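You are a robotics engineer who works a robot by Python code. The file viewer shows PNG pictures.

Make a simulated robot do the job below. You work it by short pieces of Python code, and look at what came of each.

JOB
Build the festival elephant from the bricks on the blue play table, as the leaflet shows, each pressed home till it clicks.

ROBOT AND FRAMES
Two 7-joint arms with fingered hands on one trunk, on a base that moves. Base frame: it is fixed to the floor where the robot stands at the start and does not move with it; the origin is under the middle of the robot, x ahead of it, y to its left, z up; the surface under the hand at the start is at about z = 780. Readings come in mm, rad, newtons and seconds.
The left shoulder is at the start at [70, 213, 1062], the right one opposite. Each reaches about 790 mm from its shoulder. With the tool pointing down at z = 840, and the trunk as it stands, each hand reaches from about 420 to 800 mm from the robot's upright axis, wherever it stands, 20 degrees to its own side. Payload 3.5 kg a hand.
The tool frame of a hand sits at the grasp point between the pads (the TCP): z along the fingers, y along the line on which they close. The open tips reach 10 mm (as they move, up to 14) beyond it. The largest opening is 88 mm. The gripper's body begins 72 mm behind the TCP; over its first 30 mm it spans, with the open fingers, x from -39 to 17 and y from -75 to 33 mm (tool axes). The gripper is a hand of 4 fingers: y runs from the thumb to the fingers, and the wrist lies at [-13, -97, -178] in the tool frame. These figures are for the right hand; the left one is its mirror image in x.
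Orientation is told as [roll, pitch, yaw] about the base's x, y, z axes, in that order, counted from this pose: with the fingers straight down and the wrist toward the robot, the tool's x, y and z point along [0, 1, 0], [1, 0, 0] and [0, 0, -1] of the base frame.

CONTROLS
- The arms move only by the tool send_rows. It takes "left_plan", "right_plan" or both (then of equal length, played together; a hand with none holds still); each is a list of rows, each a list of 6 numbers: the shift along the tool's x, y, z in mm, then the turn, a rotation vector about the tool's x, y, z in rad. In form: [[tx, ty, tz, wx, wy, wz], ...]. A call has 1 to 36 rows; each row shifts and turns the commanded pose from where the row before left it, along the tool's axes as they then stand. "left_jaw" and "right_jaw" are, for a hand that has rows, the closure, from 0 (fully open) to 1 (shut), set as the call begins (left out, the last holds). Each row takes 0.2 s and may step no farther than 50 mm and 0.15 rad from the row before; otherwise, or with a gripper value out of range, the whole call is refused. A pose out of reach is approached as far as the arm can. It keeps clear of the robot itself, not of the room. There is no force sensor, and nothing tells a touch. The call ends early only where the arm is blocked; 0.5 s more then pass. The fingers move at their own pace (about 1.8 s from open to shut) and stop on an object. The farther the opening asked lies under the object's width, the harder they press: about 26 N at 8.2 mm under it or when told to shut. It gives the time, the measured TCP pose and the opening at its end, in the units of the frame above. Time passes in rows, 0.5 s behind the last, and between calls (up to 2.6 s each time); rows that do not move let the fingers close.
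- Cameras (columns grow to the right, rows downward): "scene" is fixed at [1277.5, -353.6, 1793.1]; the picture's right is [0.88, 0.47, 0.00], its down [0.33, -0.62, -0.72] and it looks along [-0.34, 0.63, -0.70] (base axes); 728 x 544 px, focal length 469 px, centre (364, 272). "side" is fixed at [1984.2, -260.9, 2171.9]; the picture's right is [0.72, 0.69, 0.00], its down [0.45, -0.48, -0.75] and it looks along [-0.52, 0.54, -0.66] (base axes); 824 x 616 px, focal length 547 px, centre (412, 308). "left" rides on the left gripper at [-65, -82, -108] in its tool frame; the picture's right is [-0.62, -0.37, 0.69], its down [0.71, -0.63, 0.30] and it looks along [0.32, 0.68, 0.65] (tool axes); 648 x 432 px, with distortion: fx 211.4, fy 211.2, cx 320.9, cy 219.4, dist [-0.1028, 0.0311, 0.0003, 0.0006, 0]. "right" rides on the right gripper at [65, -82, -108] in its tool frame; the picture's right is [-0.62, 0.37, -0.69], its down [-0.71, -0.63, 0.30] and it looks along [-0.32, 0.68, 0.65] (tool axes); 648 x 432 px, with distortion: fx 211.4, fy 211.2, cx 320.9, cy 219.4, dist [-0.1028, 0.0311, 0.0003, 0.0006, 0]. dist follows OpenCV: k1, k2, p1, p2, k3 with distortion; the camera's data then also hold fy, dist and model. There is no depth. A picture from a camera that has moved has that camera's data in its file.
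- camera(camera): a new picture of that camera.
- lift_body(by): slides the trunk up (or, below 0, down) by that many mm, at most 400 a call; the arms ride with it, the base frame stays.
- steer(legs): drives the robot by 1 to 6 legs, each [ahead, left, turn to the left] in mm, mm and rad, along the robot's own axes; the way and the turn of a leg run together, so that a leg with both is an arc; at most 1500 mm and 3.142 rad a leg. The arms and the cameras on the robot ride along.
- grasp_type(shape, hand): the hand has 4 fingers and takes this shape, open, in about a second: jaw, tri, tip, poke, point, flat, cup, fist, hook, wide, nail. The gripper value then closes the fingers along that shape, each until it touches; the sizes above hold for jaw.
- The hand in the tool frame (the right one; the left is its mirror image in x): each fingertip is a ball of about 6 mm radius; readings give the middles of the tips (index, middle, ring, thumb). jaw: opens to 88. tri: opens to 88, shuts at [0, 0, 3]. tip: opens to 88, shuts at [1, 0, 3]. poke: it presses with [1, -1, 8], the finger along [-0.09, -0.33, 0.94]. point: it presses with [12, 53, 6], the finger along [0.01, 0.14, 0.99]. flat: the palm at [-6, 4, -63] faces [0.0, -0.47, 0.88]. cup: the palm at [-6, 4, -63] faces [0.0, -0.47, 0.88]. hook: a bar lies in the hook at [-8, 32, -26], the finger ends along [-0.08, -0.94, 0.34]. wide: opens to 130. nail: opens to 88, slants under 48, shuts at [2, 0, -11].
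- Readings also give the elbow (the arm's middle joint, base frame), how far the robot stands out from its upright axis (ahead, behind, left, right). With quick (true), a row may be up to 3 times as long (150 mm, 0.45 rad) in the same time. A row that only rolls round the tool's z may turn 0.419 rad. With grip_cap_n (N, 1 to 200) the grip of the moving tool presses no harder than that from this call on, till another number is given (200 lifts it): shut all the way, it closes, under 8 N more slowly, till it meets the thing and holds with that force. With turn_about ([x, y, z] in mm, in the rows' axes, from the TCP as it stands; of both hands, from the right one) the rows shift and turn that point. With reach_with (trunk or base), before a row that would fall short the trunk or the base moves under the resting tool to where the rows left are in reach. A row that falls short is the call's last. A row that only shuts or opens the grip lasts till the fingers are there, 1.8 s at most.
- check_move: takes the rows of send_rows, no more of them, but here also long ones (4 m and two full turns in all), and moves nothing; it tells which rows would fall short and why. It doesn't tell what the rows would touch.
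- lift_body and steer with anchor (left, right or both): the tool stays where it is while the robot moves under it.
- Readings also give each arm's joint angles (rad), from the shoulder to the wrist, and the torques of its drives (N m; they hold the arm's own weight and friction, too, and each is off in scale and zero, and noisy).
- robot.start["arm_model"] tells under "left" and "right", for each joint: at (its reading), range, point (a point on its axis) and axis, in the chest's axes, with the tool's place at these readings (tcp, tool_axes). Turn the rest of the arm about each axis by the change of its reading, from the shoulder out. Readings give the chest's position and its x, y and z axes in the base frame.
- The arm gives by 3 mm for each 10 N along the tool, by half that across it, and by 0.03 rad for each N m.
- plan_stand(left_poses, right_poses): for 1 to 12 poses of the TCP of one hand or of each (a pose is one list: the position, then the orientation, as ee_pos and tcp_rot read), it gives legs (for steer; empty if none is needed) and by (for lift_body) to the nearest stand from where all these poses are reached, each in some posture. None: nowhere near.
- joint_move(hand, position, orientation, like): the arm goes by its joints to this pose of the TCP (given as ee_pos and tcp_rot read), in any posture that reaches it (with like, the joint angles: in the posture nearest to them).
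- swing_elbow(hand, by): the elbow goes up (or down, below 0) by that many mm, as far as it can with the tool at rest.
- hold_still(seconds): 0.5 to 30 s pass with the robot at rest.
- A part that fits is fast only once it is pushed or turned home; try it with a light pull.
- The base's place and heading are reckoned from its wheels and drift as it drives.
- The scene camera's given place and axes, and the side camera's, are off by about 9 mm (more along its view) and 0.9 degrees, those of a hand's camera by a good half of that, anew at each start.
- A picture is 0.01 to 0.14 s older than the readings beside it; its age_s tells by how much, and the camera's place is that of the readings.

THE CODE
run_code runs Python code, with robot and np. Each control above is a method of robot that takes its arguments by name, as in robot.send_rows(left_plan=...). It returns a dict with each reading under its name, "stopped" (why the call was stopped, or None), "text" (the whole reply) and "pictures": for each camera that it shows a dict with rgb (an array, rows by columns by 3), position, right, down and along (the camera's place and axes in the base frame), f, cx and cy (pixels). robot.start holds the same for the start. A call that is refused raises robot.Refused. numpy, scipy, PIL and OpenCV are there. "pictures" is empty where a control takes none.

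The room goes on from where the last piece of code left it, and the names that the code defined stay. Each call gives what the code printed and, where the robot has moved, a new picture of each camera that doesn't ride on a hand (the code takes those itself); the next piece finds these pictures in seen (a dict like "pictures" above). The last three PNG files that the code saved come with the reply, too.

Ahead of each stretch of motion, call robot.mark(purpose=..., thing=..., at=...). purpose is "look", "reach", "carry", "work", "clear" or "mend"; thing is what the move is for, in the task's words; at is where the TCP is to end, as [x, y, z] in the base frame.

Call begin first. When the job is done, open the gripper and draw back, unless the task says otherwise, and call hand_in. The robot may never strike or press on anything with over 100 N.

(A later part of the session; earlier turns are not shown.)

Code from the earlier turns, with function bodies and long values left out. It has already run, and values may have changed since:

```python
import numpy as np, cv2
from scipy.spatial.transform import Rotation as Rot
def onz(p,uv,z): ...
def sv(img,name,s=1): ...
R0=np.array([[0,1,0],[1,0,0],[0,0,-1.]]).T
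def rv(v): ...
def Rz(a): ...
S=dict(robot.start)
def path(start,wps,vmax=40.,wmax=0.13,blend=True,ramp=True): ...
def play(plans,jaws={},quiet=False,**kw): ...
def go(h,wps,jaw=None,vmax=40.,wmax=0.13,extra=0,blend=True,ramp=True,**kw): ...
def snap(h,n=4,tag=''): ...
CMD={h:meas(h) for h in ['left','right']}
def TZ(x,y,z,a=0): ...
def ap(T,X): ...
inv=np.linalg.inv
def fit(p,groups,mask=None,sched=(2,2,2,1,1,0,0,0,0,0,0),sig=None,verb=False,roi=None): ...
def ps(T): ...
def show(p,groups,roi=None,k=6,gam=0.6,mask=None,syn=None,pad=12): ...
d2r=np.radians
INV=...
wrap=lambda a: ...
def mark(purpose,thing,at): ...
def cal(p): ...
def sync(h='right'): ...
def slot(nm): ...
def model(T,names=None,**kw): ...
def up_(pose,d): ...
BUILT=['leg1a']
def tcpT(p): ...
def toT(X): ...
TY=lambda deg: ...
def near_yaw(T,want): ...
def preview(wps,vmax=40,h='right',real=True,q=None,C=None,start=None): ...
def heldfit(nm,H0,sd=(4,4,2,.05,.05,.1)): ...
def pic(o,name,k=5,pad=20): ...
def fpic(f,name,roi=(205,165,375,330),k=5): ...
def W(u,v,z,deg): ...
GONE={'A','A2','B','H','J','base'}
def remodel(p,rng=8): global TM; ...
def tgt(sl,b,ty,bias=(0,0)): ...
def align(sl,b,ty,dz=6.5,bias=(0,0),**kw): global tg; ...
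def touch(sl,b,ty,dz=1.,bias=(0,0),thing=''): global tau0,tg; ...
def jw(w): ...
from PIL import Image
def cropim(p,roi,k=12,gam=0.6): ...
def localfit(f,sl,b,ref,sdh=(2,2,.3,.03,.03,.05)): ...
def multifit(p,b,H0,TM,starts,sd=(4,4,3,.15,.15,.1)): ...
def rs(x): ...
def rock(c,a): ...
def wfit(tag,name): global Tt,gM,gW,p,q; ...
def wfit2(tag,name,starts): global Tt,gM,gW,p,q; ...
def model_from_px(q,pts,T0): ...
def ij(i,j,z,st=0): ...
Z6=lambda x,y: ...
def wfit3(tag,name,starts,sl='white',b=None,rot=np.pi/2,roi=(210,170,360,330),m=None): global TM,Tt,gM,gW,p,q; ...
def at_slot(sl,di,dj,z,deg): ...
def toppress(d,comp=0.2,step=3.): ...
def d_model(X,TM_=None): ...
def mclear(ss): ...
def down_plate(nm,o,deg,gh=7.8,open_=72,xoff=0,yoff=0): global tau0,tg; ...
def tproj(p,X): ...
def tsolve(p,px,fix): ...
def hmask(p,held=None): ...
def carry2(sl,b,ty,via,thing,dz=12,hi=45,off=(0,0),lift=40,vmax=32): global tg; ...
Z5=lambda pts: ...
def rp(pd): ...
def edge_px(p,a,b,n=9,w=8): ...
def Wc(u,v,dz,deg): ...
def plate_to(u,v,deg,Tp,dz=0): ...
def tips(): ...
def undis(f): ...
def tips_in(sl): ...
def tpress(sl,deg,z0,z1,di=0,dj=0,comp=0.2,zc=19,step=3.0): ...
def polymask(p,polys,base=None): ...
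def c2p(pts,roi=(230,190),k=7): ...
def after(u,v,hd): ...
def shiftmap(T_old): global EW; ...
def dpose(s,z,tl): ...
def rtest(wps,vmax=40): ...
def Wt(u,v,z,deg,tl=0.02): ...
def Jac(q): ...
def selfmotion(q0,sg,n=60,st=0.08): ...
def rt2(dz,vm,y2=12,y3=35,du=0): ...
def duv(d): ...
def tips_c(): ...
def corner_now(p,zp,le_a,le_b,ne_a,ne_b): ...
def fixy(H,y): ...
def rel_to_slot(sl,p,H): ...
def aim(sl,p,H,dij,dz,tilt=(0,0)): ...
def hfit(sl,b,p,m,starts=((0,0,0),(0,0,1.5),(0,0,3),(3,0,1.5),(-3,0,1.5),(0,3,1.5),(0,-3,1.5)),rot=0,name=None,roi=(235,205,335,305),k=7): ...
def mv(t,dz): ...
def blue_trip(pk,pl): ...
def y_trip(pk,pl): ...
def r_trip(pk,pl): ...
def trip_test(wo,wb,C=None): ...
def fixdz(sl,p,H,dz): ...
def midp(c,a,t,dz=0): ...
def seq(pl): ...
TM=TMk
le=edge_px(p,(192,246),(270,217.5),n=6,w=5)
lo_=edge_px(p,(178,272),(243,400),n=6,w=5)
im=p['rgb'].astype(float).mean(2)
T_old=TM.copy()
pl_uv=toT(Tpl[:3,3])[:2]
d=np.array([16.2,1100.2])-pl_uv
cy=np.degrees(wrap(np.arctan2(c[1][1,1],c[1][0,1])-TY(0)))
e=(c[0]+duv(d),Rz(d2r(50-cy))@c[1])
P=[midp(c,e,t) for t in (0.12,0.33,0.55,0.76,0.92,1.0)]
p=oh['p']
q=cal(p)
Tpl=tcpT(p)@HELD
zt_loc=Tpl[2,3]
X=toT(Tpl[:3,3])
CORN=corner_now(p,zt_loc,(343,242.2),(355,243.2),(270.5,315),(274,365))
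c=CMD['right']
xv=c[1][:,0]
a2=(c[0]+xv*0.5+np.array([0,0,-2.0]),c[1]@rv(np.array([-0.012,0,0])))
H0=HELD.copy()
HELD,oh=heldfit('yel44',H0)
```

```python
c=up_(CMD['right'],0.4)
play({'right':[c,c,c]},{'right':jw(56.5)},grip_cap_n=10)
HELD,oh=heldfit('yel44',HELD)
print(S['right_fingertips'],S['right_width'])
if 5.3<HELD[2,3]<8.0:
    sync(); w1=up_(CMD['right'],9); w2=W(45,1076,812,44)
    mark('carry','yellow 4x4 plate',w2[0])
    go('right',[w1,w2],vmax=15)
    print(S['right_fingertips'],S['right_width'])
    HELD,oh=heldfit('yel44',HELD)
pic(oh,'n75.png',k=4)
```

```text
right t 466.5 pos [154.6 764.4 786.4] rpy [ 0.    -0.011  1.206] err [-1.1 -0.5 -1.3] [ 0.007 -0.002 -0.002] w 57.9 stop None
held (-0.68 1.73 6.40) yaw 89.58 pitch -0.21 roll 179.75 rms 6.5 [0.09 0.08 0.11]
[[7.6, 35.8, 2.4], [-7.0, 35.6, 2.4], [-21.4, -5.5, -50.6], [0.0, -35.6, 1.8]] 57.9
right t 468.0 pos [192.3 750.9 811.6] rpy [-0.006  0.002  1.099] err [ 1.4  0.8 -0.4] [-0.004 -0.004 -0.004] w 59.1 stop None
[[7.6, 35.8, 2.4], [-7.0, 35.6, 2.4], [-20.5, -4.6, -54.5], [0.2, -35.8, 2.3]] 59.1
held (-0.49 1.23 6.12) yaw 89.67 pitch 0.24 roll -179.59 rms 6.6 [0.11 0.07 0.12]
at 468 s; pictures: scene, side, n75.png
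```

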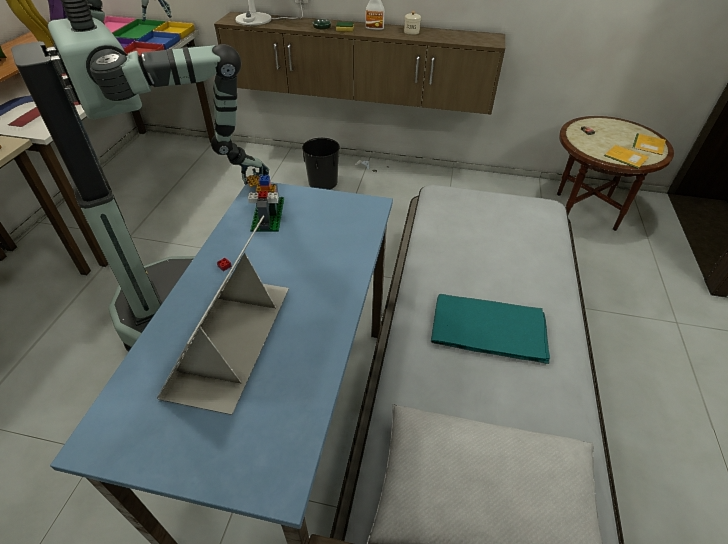

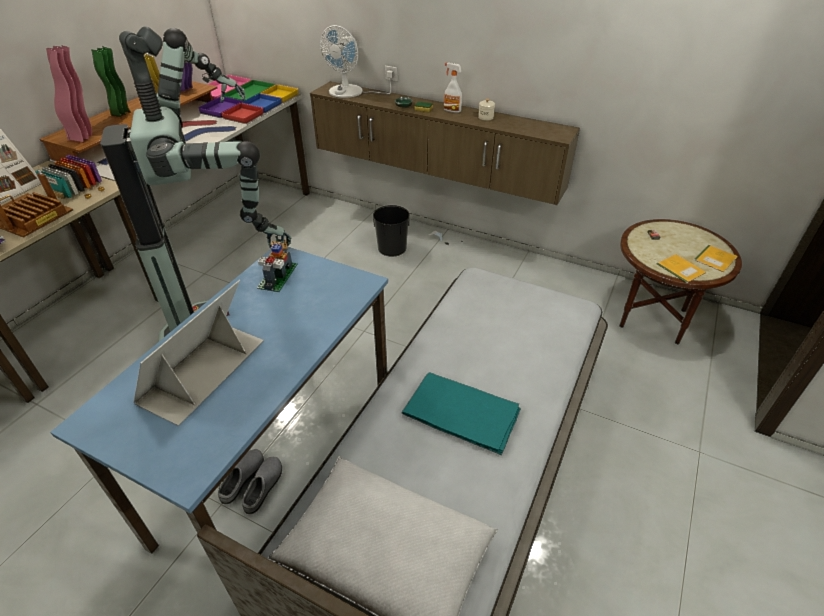

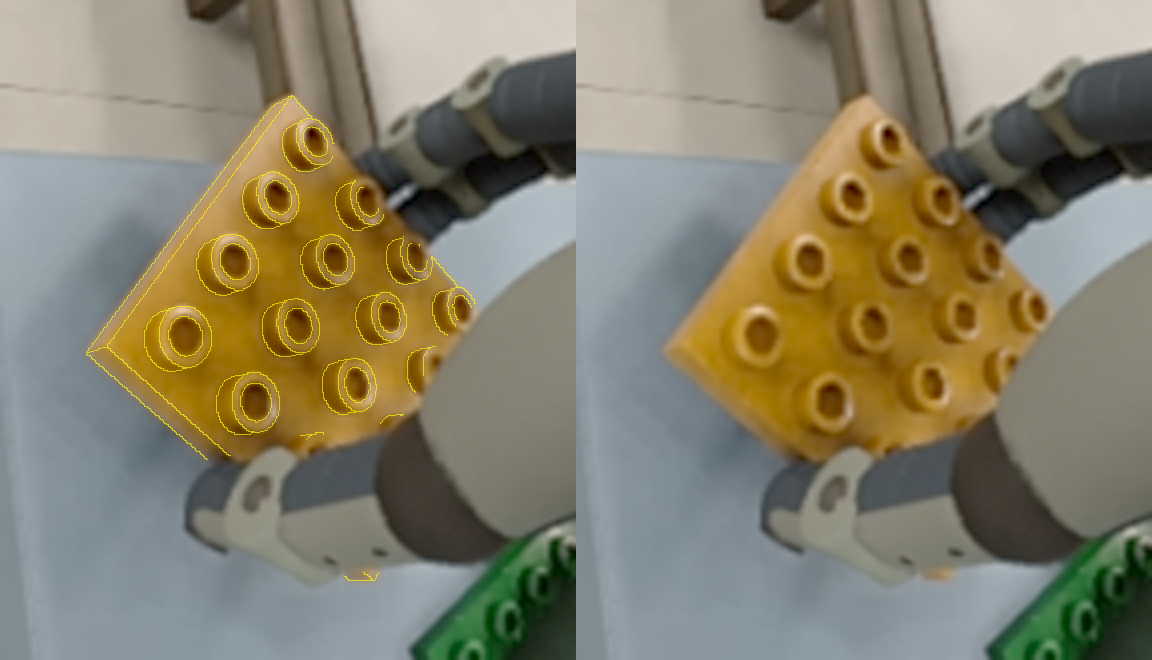

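```python
r=robot.camera(camera='scene'); im=r['pictures']['scene']['rgb']
Image.fromarray(im).resize((1456,1088),Image.LANCZOS).save('n76.png')
r=robot.camera(camera='right'); im=r['pictures']['right']['rgb']
Image.fromarray(im).resize((1296,864),Image.LANCZOS).save('n77.png')
print(r['text'][:1500])
```

```text
taken
at 468 s; pictures: n76.png, n77.png
```

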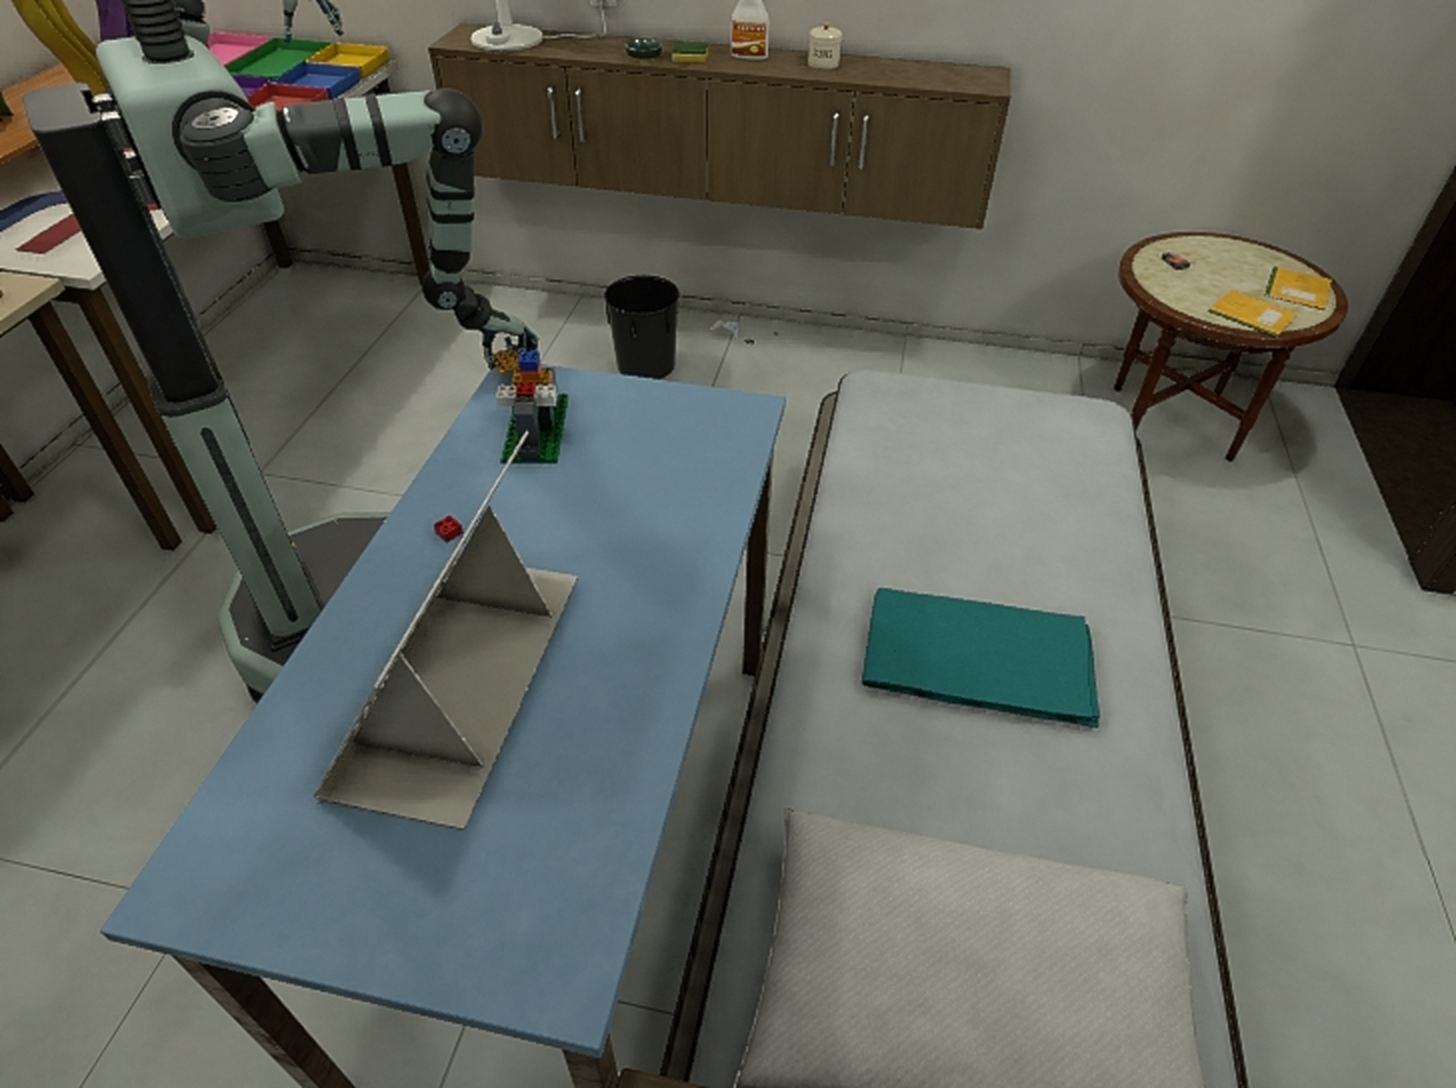

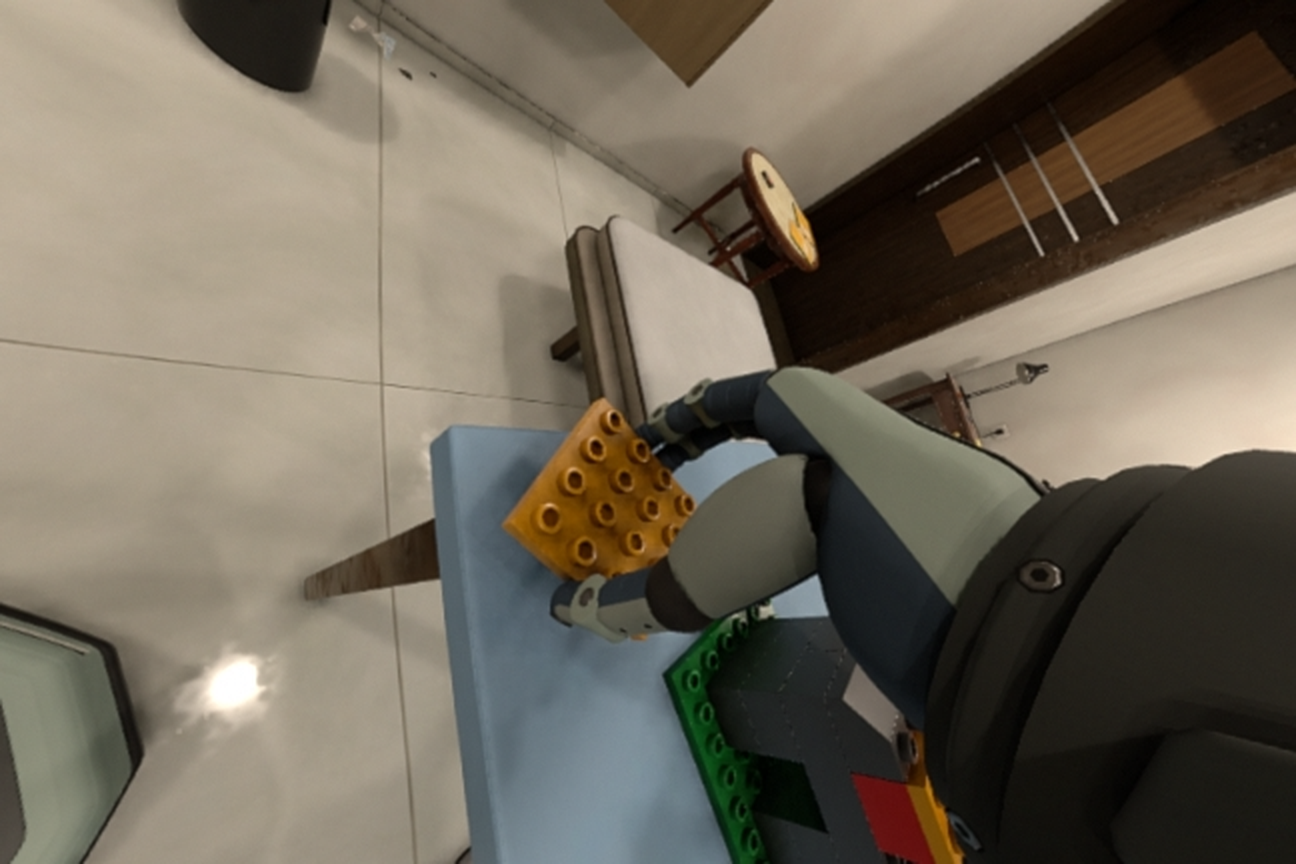

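```python
GONE.add('yel44'); bH=INV['yel44'][0]
sync()
tgH=tgt('yel44',bH,TY(14))
print(toT(tgH[0]).round(1), toT(CMD['right'][0]).round(1))
via=[W(60,1055,900,35),W(100,1005,952,22)]
wp=[up_(CMD['right'],35)]+via+[up_(tgH,36),up_(tgH,12)]
ss=preview(wp,32)
print(mclear(ss))
P=path(CMD['right'],wp,32)
# clearance of the plate's rim to the model
rim=np.array([[x,y,z] for x in np.linspace(-32,32,9) for y in np.linspace(-32,32,9) for z in (0,)],float)
for p_,R_ in P:
    T=np.eye(4);T[:3,:3]=R_;T[:3,3]=p_
    X=ap(T@HELD,rim)
    print(toT(p_).round(0), round(float(d_model(X).min()),1))
```

```text
[140.5 953.8 912.5] [  46.6 1076.3  811.6]
rows 10 e 0 leaf 316 self 79 q [2.18 0.6  0.04 2.25 0.46 0.78 0.15] q4max 2.34 worst leaf (248, 15) lowest arm z 993
every row is in reach
[64, 70, 61, 55, 52, 39, 31, 29, 16, 8]
[  47. 1076.  826.] 65.1
[  49. 1072.  855.] 61.0
[  55. 1062.  881.] 51.0
[  65. 1049.  905.] 47.5
[  78. 1032.  924.] 47.9
[  93. 1014.  942.] 35.3
[110. 993. 951.] 34.2
[128. 970. 950.] 32.8
[140. 954. 933.] 16.4
[141. 954. 924.] 7.7
at 468 s; pictures: scene, side
```

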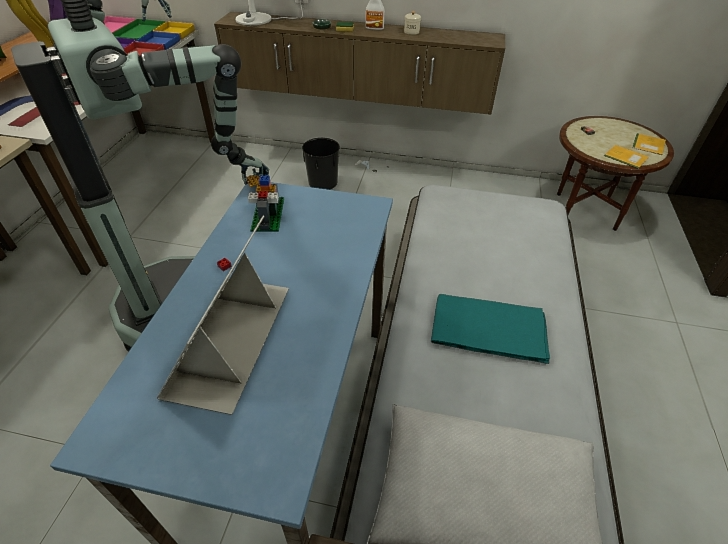

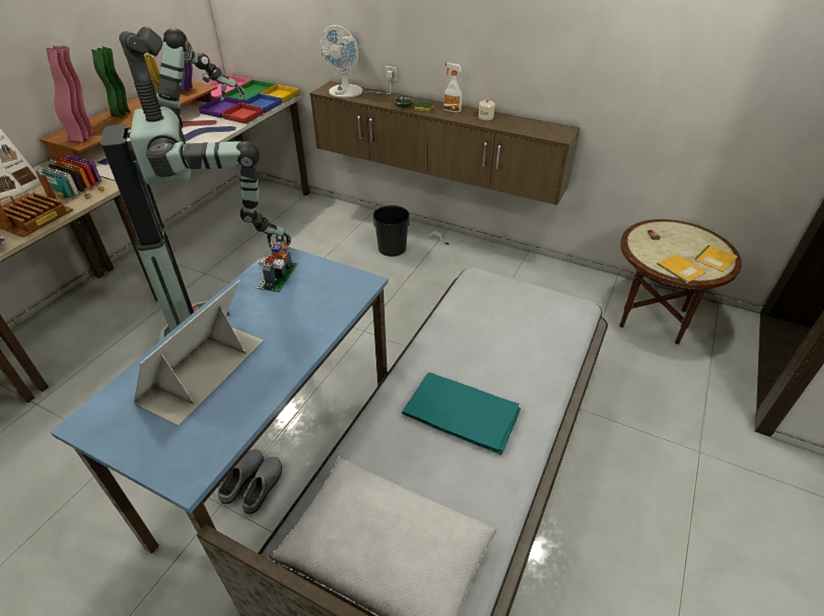

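```python
f=carry2('yel44',bH,TY(14),via,'yellow 4x4 plate',dz=12,hi=36,lift=35,vmax=30)
fpic(f,'n78.png',roi=(215,165,395,400),k=4)
print(HELD.round(3))
```

```text
rows 10 e 0 leaf 316 self 79 q [2.18 0.6  0.04 2.25 0.46 0.78 0.15] q4max 2.34 worst leaf (248, 15) lowest arm z 993
every row is in reach
right t 471.4 pos [321.1 664.7 924.7] rpy [-0.002  0.008  0.56 ] err [-0.3 -1.5  0.2] [-0.003  0.006  0.003] w 58.8 stop None
[2.196, 0.592, 0.01, 2.253, 0.424, 0.77, 0.134] 58.8
model (338.98 637.45 781.91) yaw -57.75 pitch 0.01 roll -0.20 [0.04 0.03 0.05] rms 4.8 last 0.01
held (-0.39 1.23 6.05) yaw 90.16 pitch -0.58 roll -179.49 [0.09 0.02 0.09]
brick vs slot: di -0.60 dj 0.12 dz 10.35 yaw -0.32 tilt i -0.84 j 0.40
[[-3.000e-03  1.000e+00 -9.000e-03 -3.860e-01]
 [ 1.000e+00  3.000e-03  1.000e-02  1.231e+00]
 [ 1.000e-02 -9.000e-03 -1.000e+00  6.046e+00]
 [ 0.000e+00  0.000e+00  0.000e+00  1.000e+00]]
at 471 s; pictures: scene, side, n78.png
```

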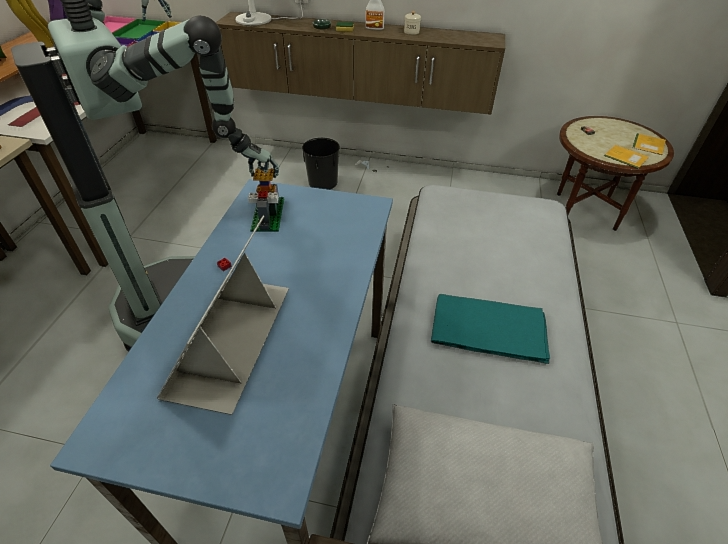

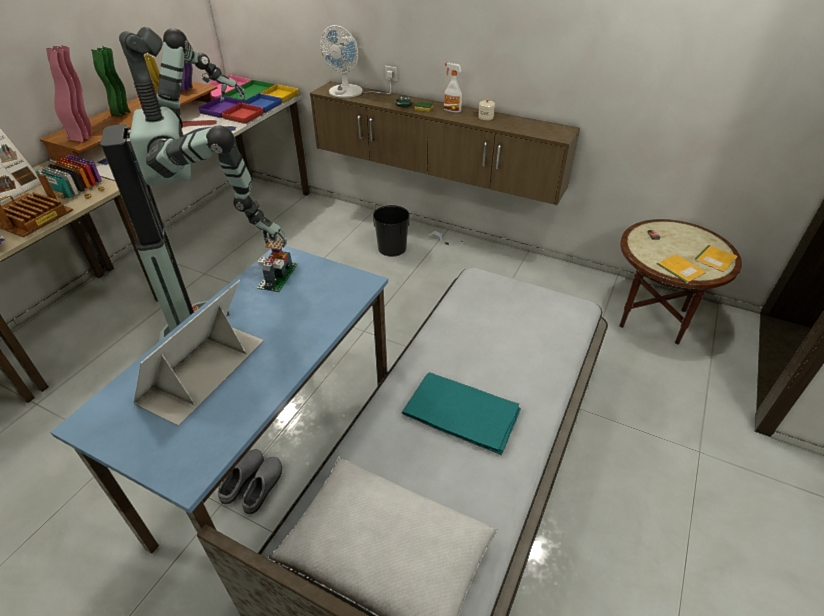

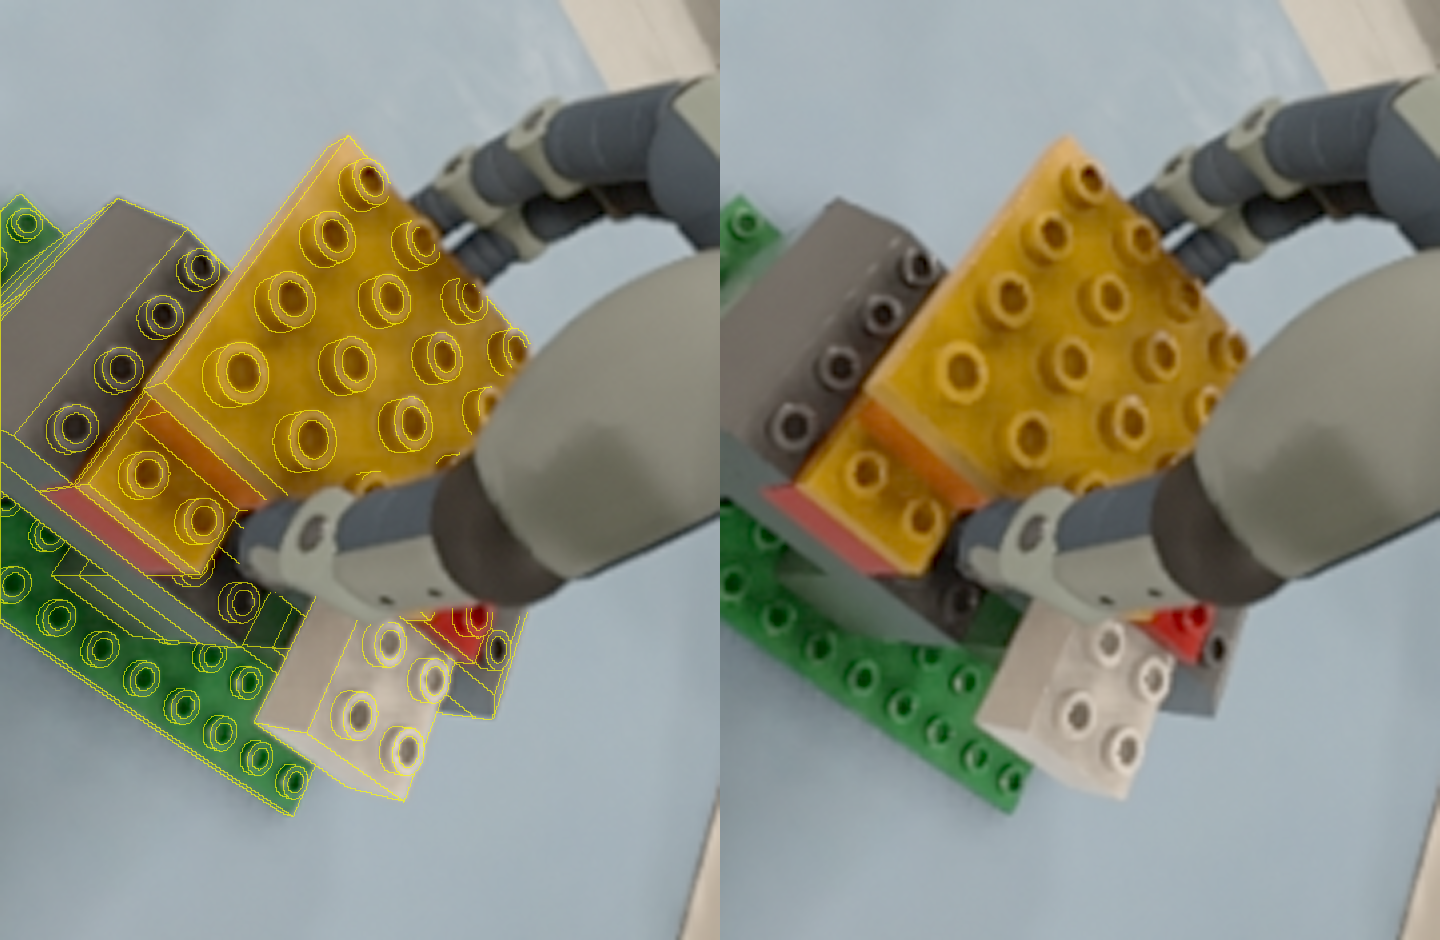

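```python
f=align('yel44',bH,TY(14),dz=6.5,sdh=(2,2,1.5,.05,.05,.05))
print(HELD.round(3))
```

```text
right t 472.3 pos [322.1 665.  920.3] rpy [-0.002 -0.001  0.562] err [ 0.9  0.9 -0.5] [ 0.001  0.004 -0.004] w 58.7 stop None
model (340.74 637.89 781.36) yaw -57.68 pitch 0.06 roll -0.15 [0.04 0.03 0.04] rms 5.0 last 0.01
held (-0.65 1.29 6.20) yaw 88.93 pitch -0.60 roll -178.88 [0.09 0.02 0.09]
brick vs slot: di -0.74 dj -0.30 dz 6.33 yaw 0.94 tilt i -0.41 j 0.94
[[ 0.019  1.    -0.019 -0.648]
 [ 1.    -0.018  0.011  1.291]
 [ 0.01  -0.019 -1.     6.197]
 [ 0.     0.     0.     1.   ]]
at 472 s; pictures: scene, side
```

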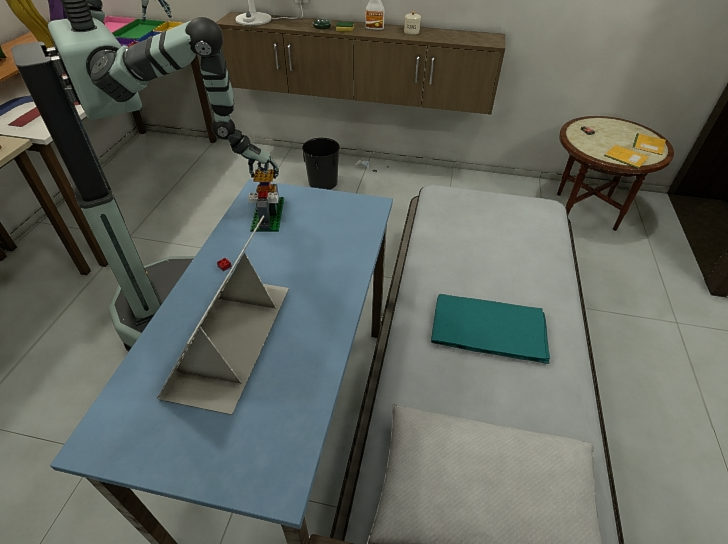

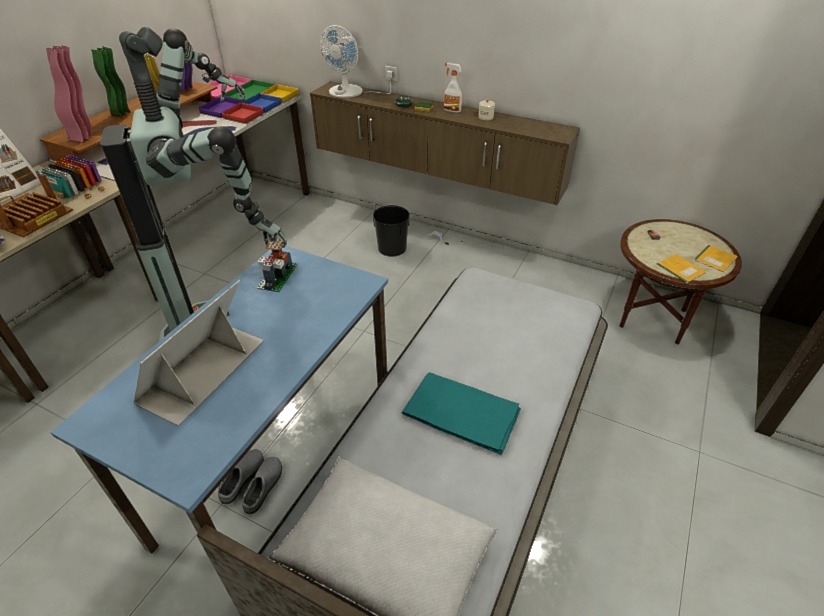

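```python
f=touch('yel44',bH,TY(14),dz=2.0,thing='yellow 4x4 plate')
fpic(f,'n79.png',roi=(215,165,395,400),k=4)
print(HELD.round(3)); tips_in('yel44')
```

```text
right t 473.4 pos [321.6 664.3 917.6] rpy [-0.011 -0.009  0.553] err [-1.1 -0.3  1.6] [ 0.004 -0.001  0.007] w 57.7 stop None
force in tool [0.7 1.6 2.2]
model (339.33 637.99 782.78) yaw -57.67 pitch 0.05 roll -0.13 [0.03 0.03 0.04] rms 5.0 last 0.01
held (-0.47 1.63 5.80) yaw 89.57 pitch -0.55 roll -179.46 [0.06 0.02 0.06]
brick vs slot: di 0.32 dj 0.48 dz 2.63 yaw -0.22 tilt i 0.09 j -0.14
[[ 0.008  1.    -0.009 -0.471]
 [ 1.    -0.007  0.01   1.632]
 [ 0.01  -0.009 -1.     5.801]
 [ 0.     0.     0.     1.   ]]
tcp in slot [-0.2 -1.2  8.4] tips [[-7.9, 34.8, 5.9], [7.2, 34.9, 5.0], [19.5, -5.9, 63.3], [-1.9, -37.6, 5.8]]
at 473 s; pictures: scene, side, n79.png
```

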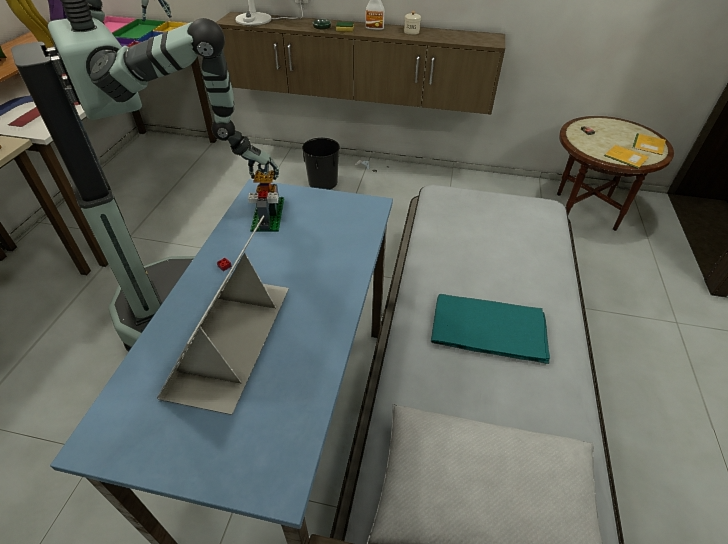

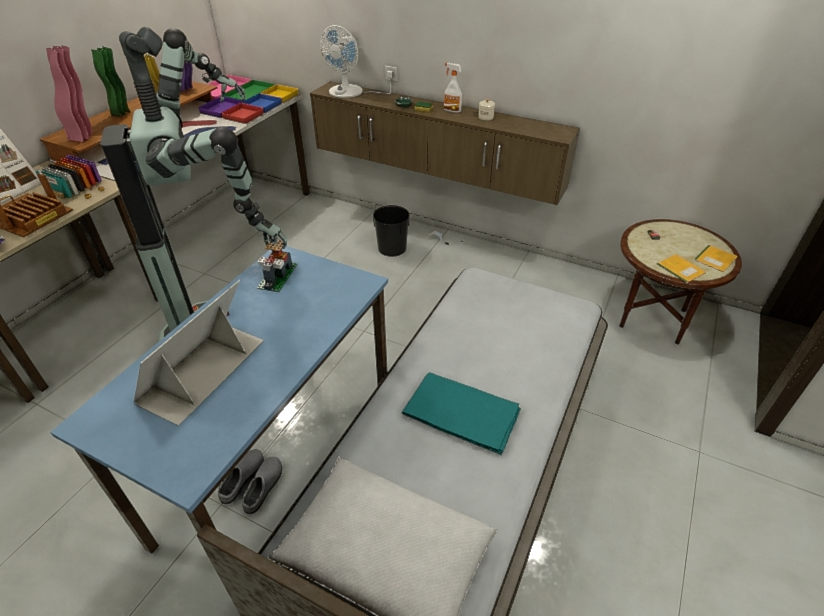

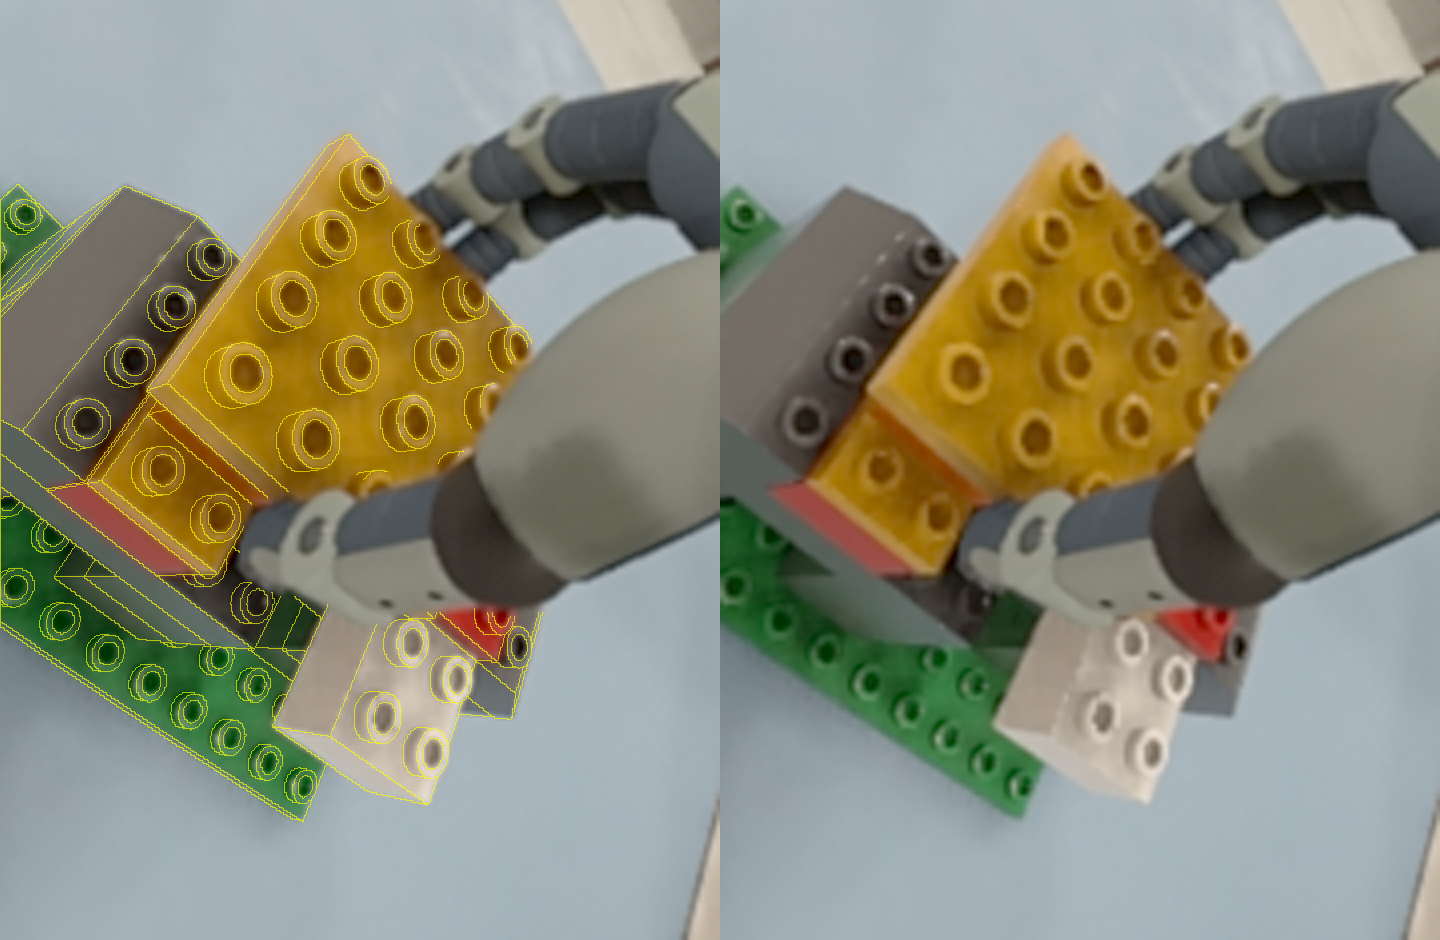

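```python
c0=CMD['right']
dcen=TM[:3,:3]@np.array([0.2,1.2,0])
top=(c0[0]+dcen+[0,0,21.5],Rz(near_yaw(TM,TY(14)))@R0)
mark('work','yellow 4x4 plate: press home',top[0]+[0,0,-13])
r=play({'right':[c0,c0,c0,up_(c0,9),top]},{'right':jw(75)},grip_cap_n=200)
p=snap('right',4,'rel44')
D=hfit('yel44',bH,p,hmask(p),starts=((0,0,0),(0,0,3),(2,0,3)),name='n80.png',roi=(215,175,375,345),k=4)
```

```text
right t 475.9 pos [323.7 665.5 938.2] rpy [-0.002 -0.008  0.571] err [-0.1  0.4  0.8] [ 0.003 -0.008  0.007] w 73.0 stop None
(0, 0, 0) -> [-0.75  0.7   2.74] [1.52 0.33 0.51] rms 9.22 last 0.12
(0, 0, 3) -> [-0.86  1.2   3.13] [-0.66  0.18 -0.04] rms 7.27 last 0.00
(2, 0, 3) -> [-0.95  0.98  3.32] [-0.59  0.27  0.04] rms 7.60 last 0.12
at 476 s; pictures: scene, side, n80.png
```

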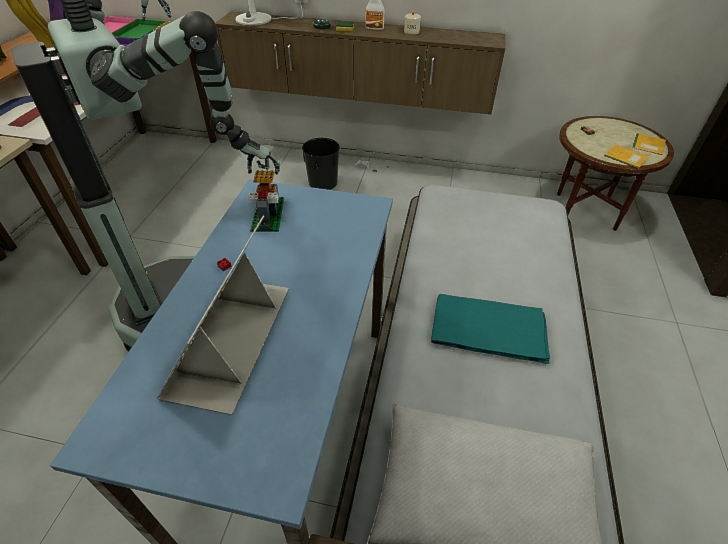

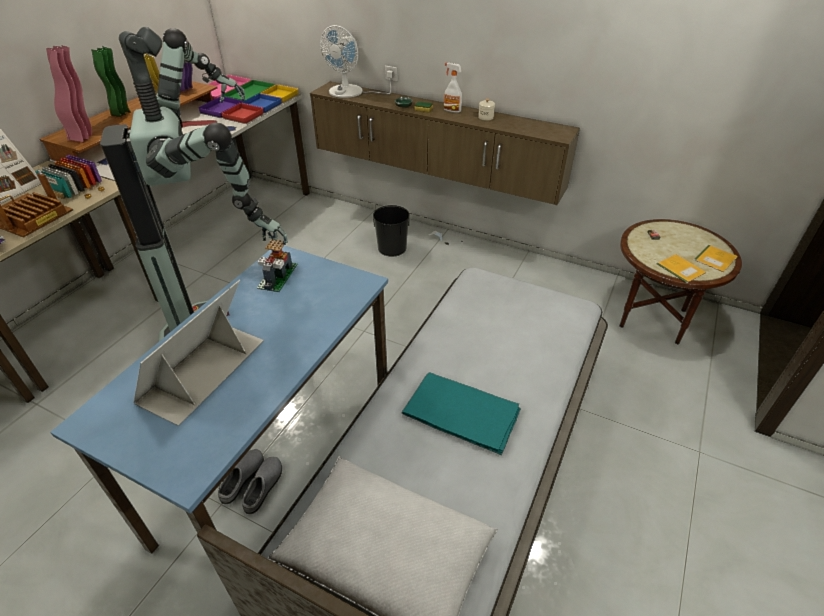

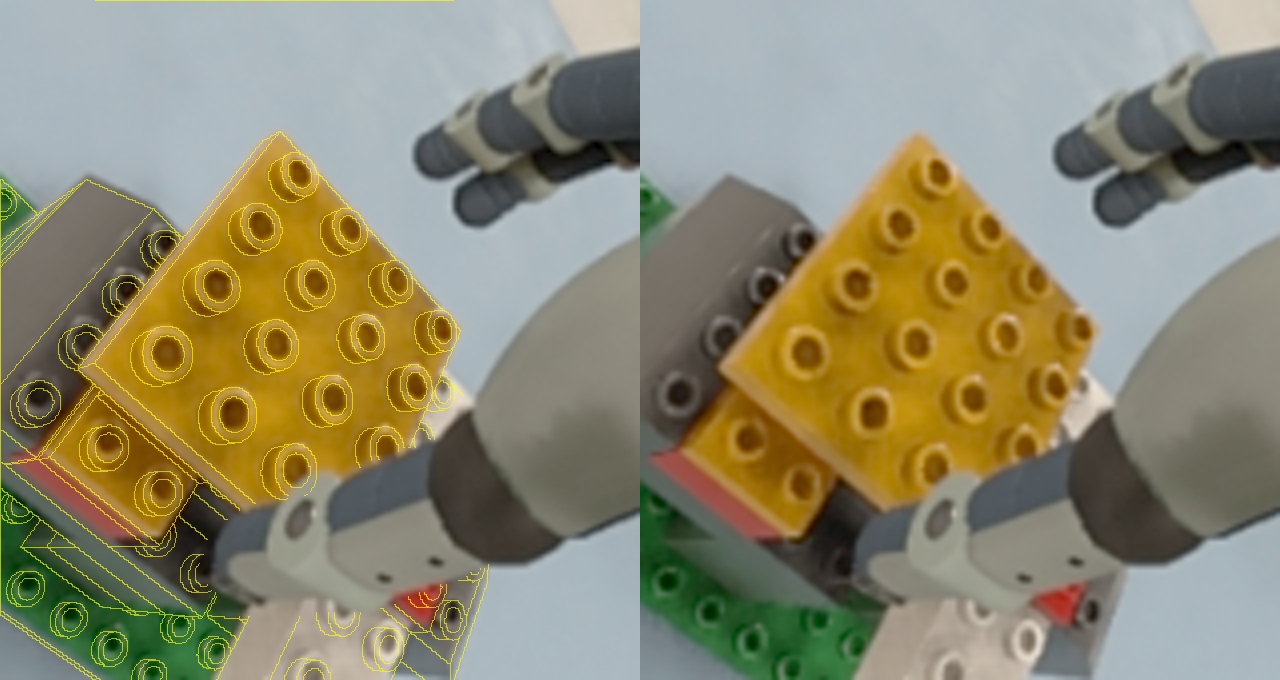

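```python
def jfit(sl,b,p,m,z0s=(0,3),name=None,roi=(215,175,375,345),k=4):
    global TM
    q=cal(p); out=[]
    for z in z0s:
        g1=model(TM,[n for n in BUILT if n!=sl],sd=[3,3,3,.02,.02,.05])
        g=dict(b=[b],T=TM@slot(sl)@TZ(0,0,z,0),sd=[2,2,3,0.05,0.05,0.05])
        for sc in ((1,1,0,0,0,0),(0,0,0,0)):
            i=fit(q,[g1,g],m,sched=sc)
        D=inv(g1['T']@slot(sl))@g['T']
        print(z,'model',ps(g1['T']),'| D',D[:3,3].round(2),np.degrees(Rot.from_matrix(D[:3,:3]).as_rotvec()).round(2),'rms %.2f'%i['rms'])
        out.append((i['rms'],g1,g,D))
    b_=min(out,key=lambda x:x[0])
    if name:
        r2=show(q,[b_[1],b_[2]],roi=roi,k=k,mask=m); r2=r2[0] if isinstance(r2,(tuple,list)) else r2
        Image.fromarray(np.hstack([r2,cropim(p,roi,k)]).astype(np.uint8)).save(name)
    return b_[1]['T'],b_[3]
mk=hmask(p)
Tm,D=jfit('yel44',bH,p,mk,name='n81.png',roi=(195,175,375,385))
TM=Tm
D=hfit('yel44',bH,p,mk,starts=((0,0,0),(0,0,3),(2,0,3)))
tips_in('yel44')
```

```text
0 model (340.36 639.46 782.41) yaw -57.58 pitch 0.05 roll -0.09 | D [-0.07 -0.33  3.17] [0.04 0.27 0.11] rms 6.17
3 model (340.36 639.46 782.41) yaw -57.58 pitch 0.05 roll -0.09 | D [-0.02 -0.07  3.15] [-0.55  0.08 -0.14] rms 5.38
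(0, 0, 0) -> [ 0.24 -0.13  2.27] [1.77 0.17 0.38] rms 8.21 last 0.18
(0, 0, 3) -> [-0.02 -0.07  3.16] [-0.54  0.1  -0.14] rms 5.84 last 0.00
(2, 0, 3) -> [-0.02 -0.07  3.16] [-0.54  0.1  -0.14] rms 5.84 last 0.00
tcp in slot [ 0.5 -0.3 29.4] tips [[-7.5, 43.8, 26.2], [7.2, 43.8, 27.1], [21.4, -6.6, 76.5], [0.9, -45.7, 27.1]]
at 476 s; pictures: n81.png
```

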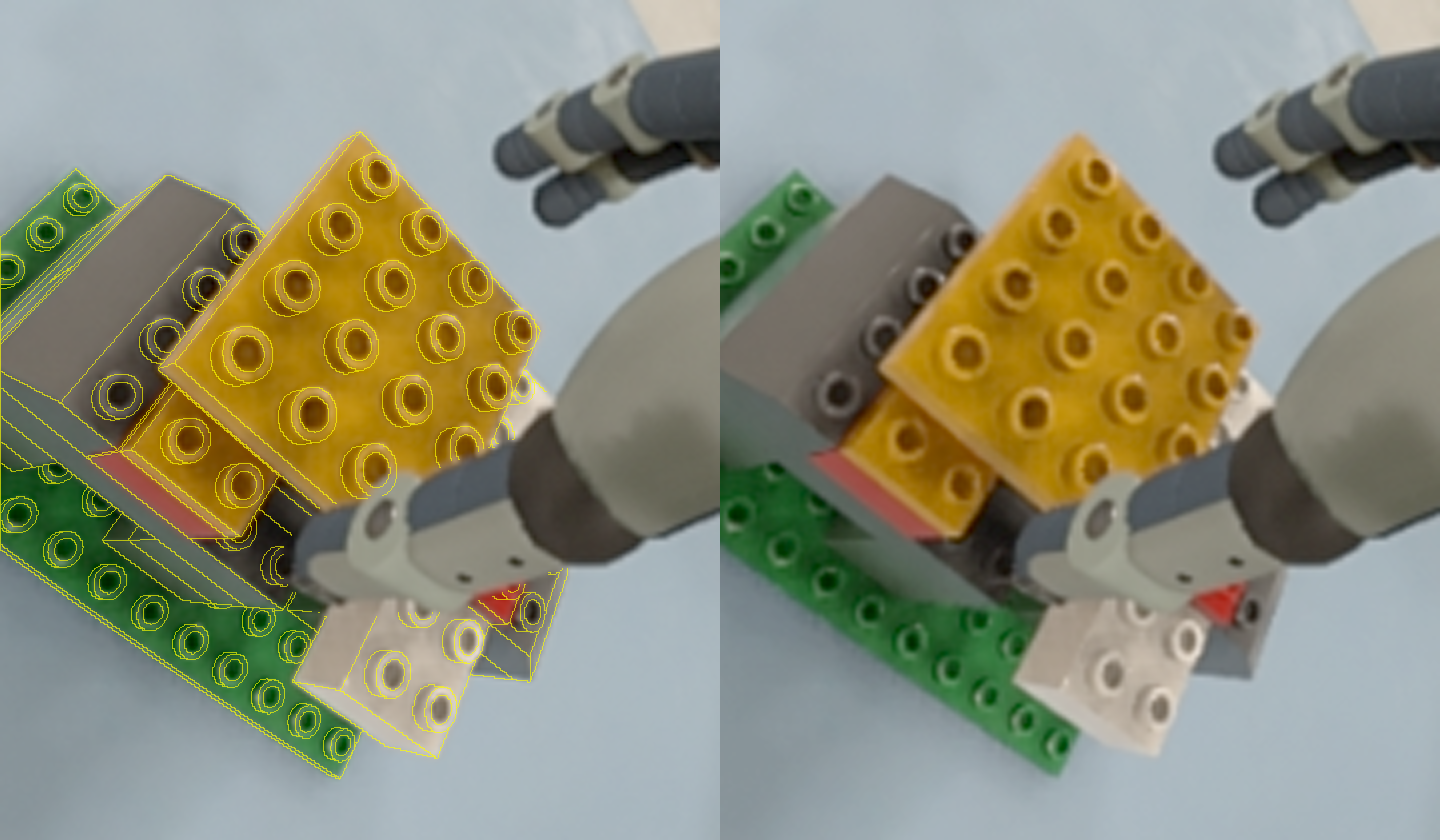

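```python
c=CMD['right']
r=play({'right':[c]},{'right':1.0},grip_cap_n=15)
tips_in('yel44'); print(S['right_fingertips'])
p=snap('right',3,'shut44'); Image.fromarray(cropim(p,(195,175,375,345),5).astype(np.uint8)).save('n82.png')
```

```text
right t 479.4 pos [323.5 665.4 938.1] rpy [-0.002 -0.006  0.57 ] err [-0.3  0.3  0.7] [ 0.002 -0.006  0.006] w 0.1 stop None
tcp in slot [ 0.5 -0.6 29.3] tips [[-6.0, 3.9, 27.0], [8.7, 1.4, 26.4], [21.4, -6.7, 76.4], [0.3, -3.8, 27.3]]
[[6.5, 4.5, 2.3], [-8.2, 1.9, 2.9], [-21.0, -5.9, -47.1], [0.2, -3.3, 2.0]]
at 479 s; pictures: scene, side, n82.png
```

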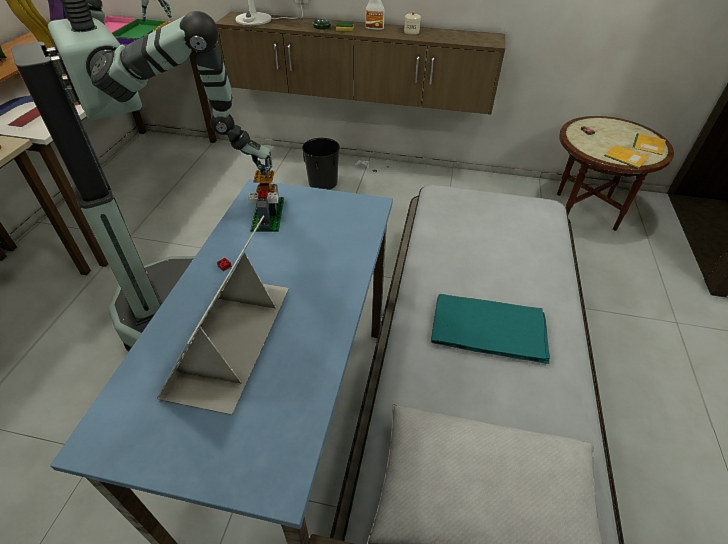

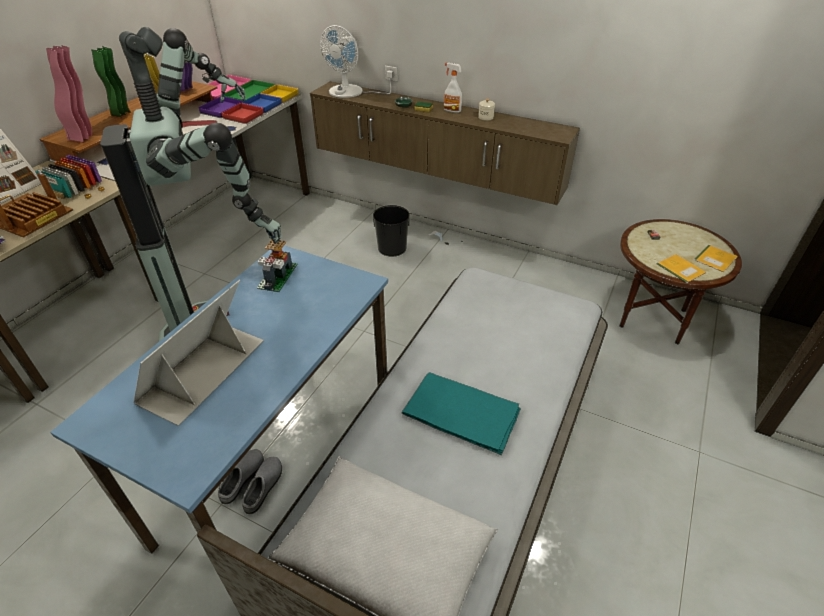

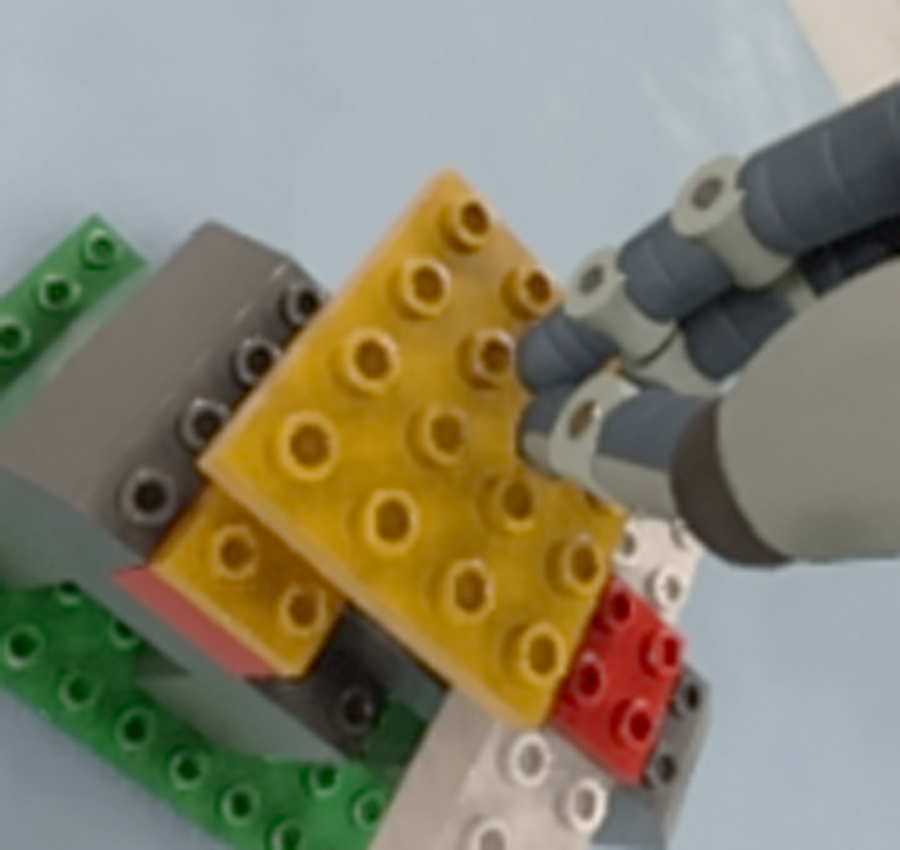

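```python
tau0=S['right_joint torques']
mark('work','yellow 4x4 plate: press home',at_slot('yel44',-0.5,-2.2,19,14)[0])
tpress('yel44',14,28.6,7.2,di=-0.5,dj=-2.2,comp=0.15,zc=22,step=3.6)
p=snap('right',4,'press44'); Image.fromarray(cropim(p,(195,175,375,345),5).astype(np.uint8)).save('n83.png')
```

```text
right t 480.9 pos [321.2 665.1 926. ] rpy [-0.003 -0.021  0.573] err [ 1.5  0.9 10. ] [ 0.009 -0.019  0.007] w 0.1 stop None
force [ -4.4   1.8 -27. ]
tcp in slot [-0.5 -2.6 17.2] tips [[-7.9, -2.5, 14.5], [6.8, -4.2, 13.7], [20.8, -9.6, 68.6], [-0.5, -4.6, 15.2]]
at 481 s; pictures: scene, side, n83.png
```

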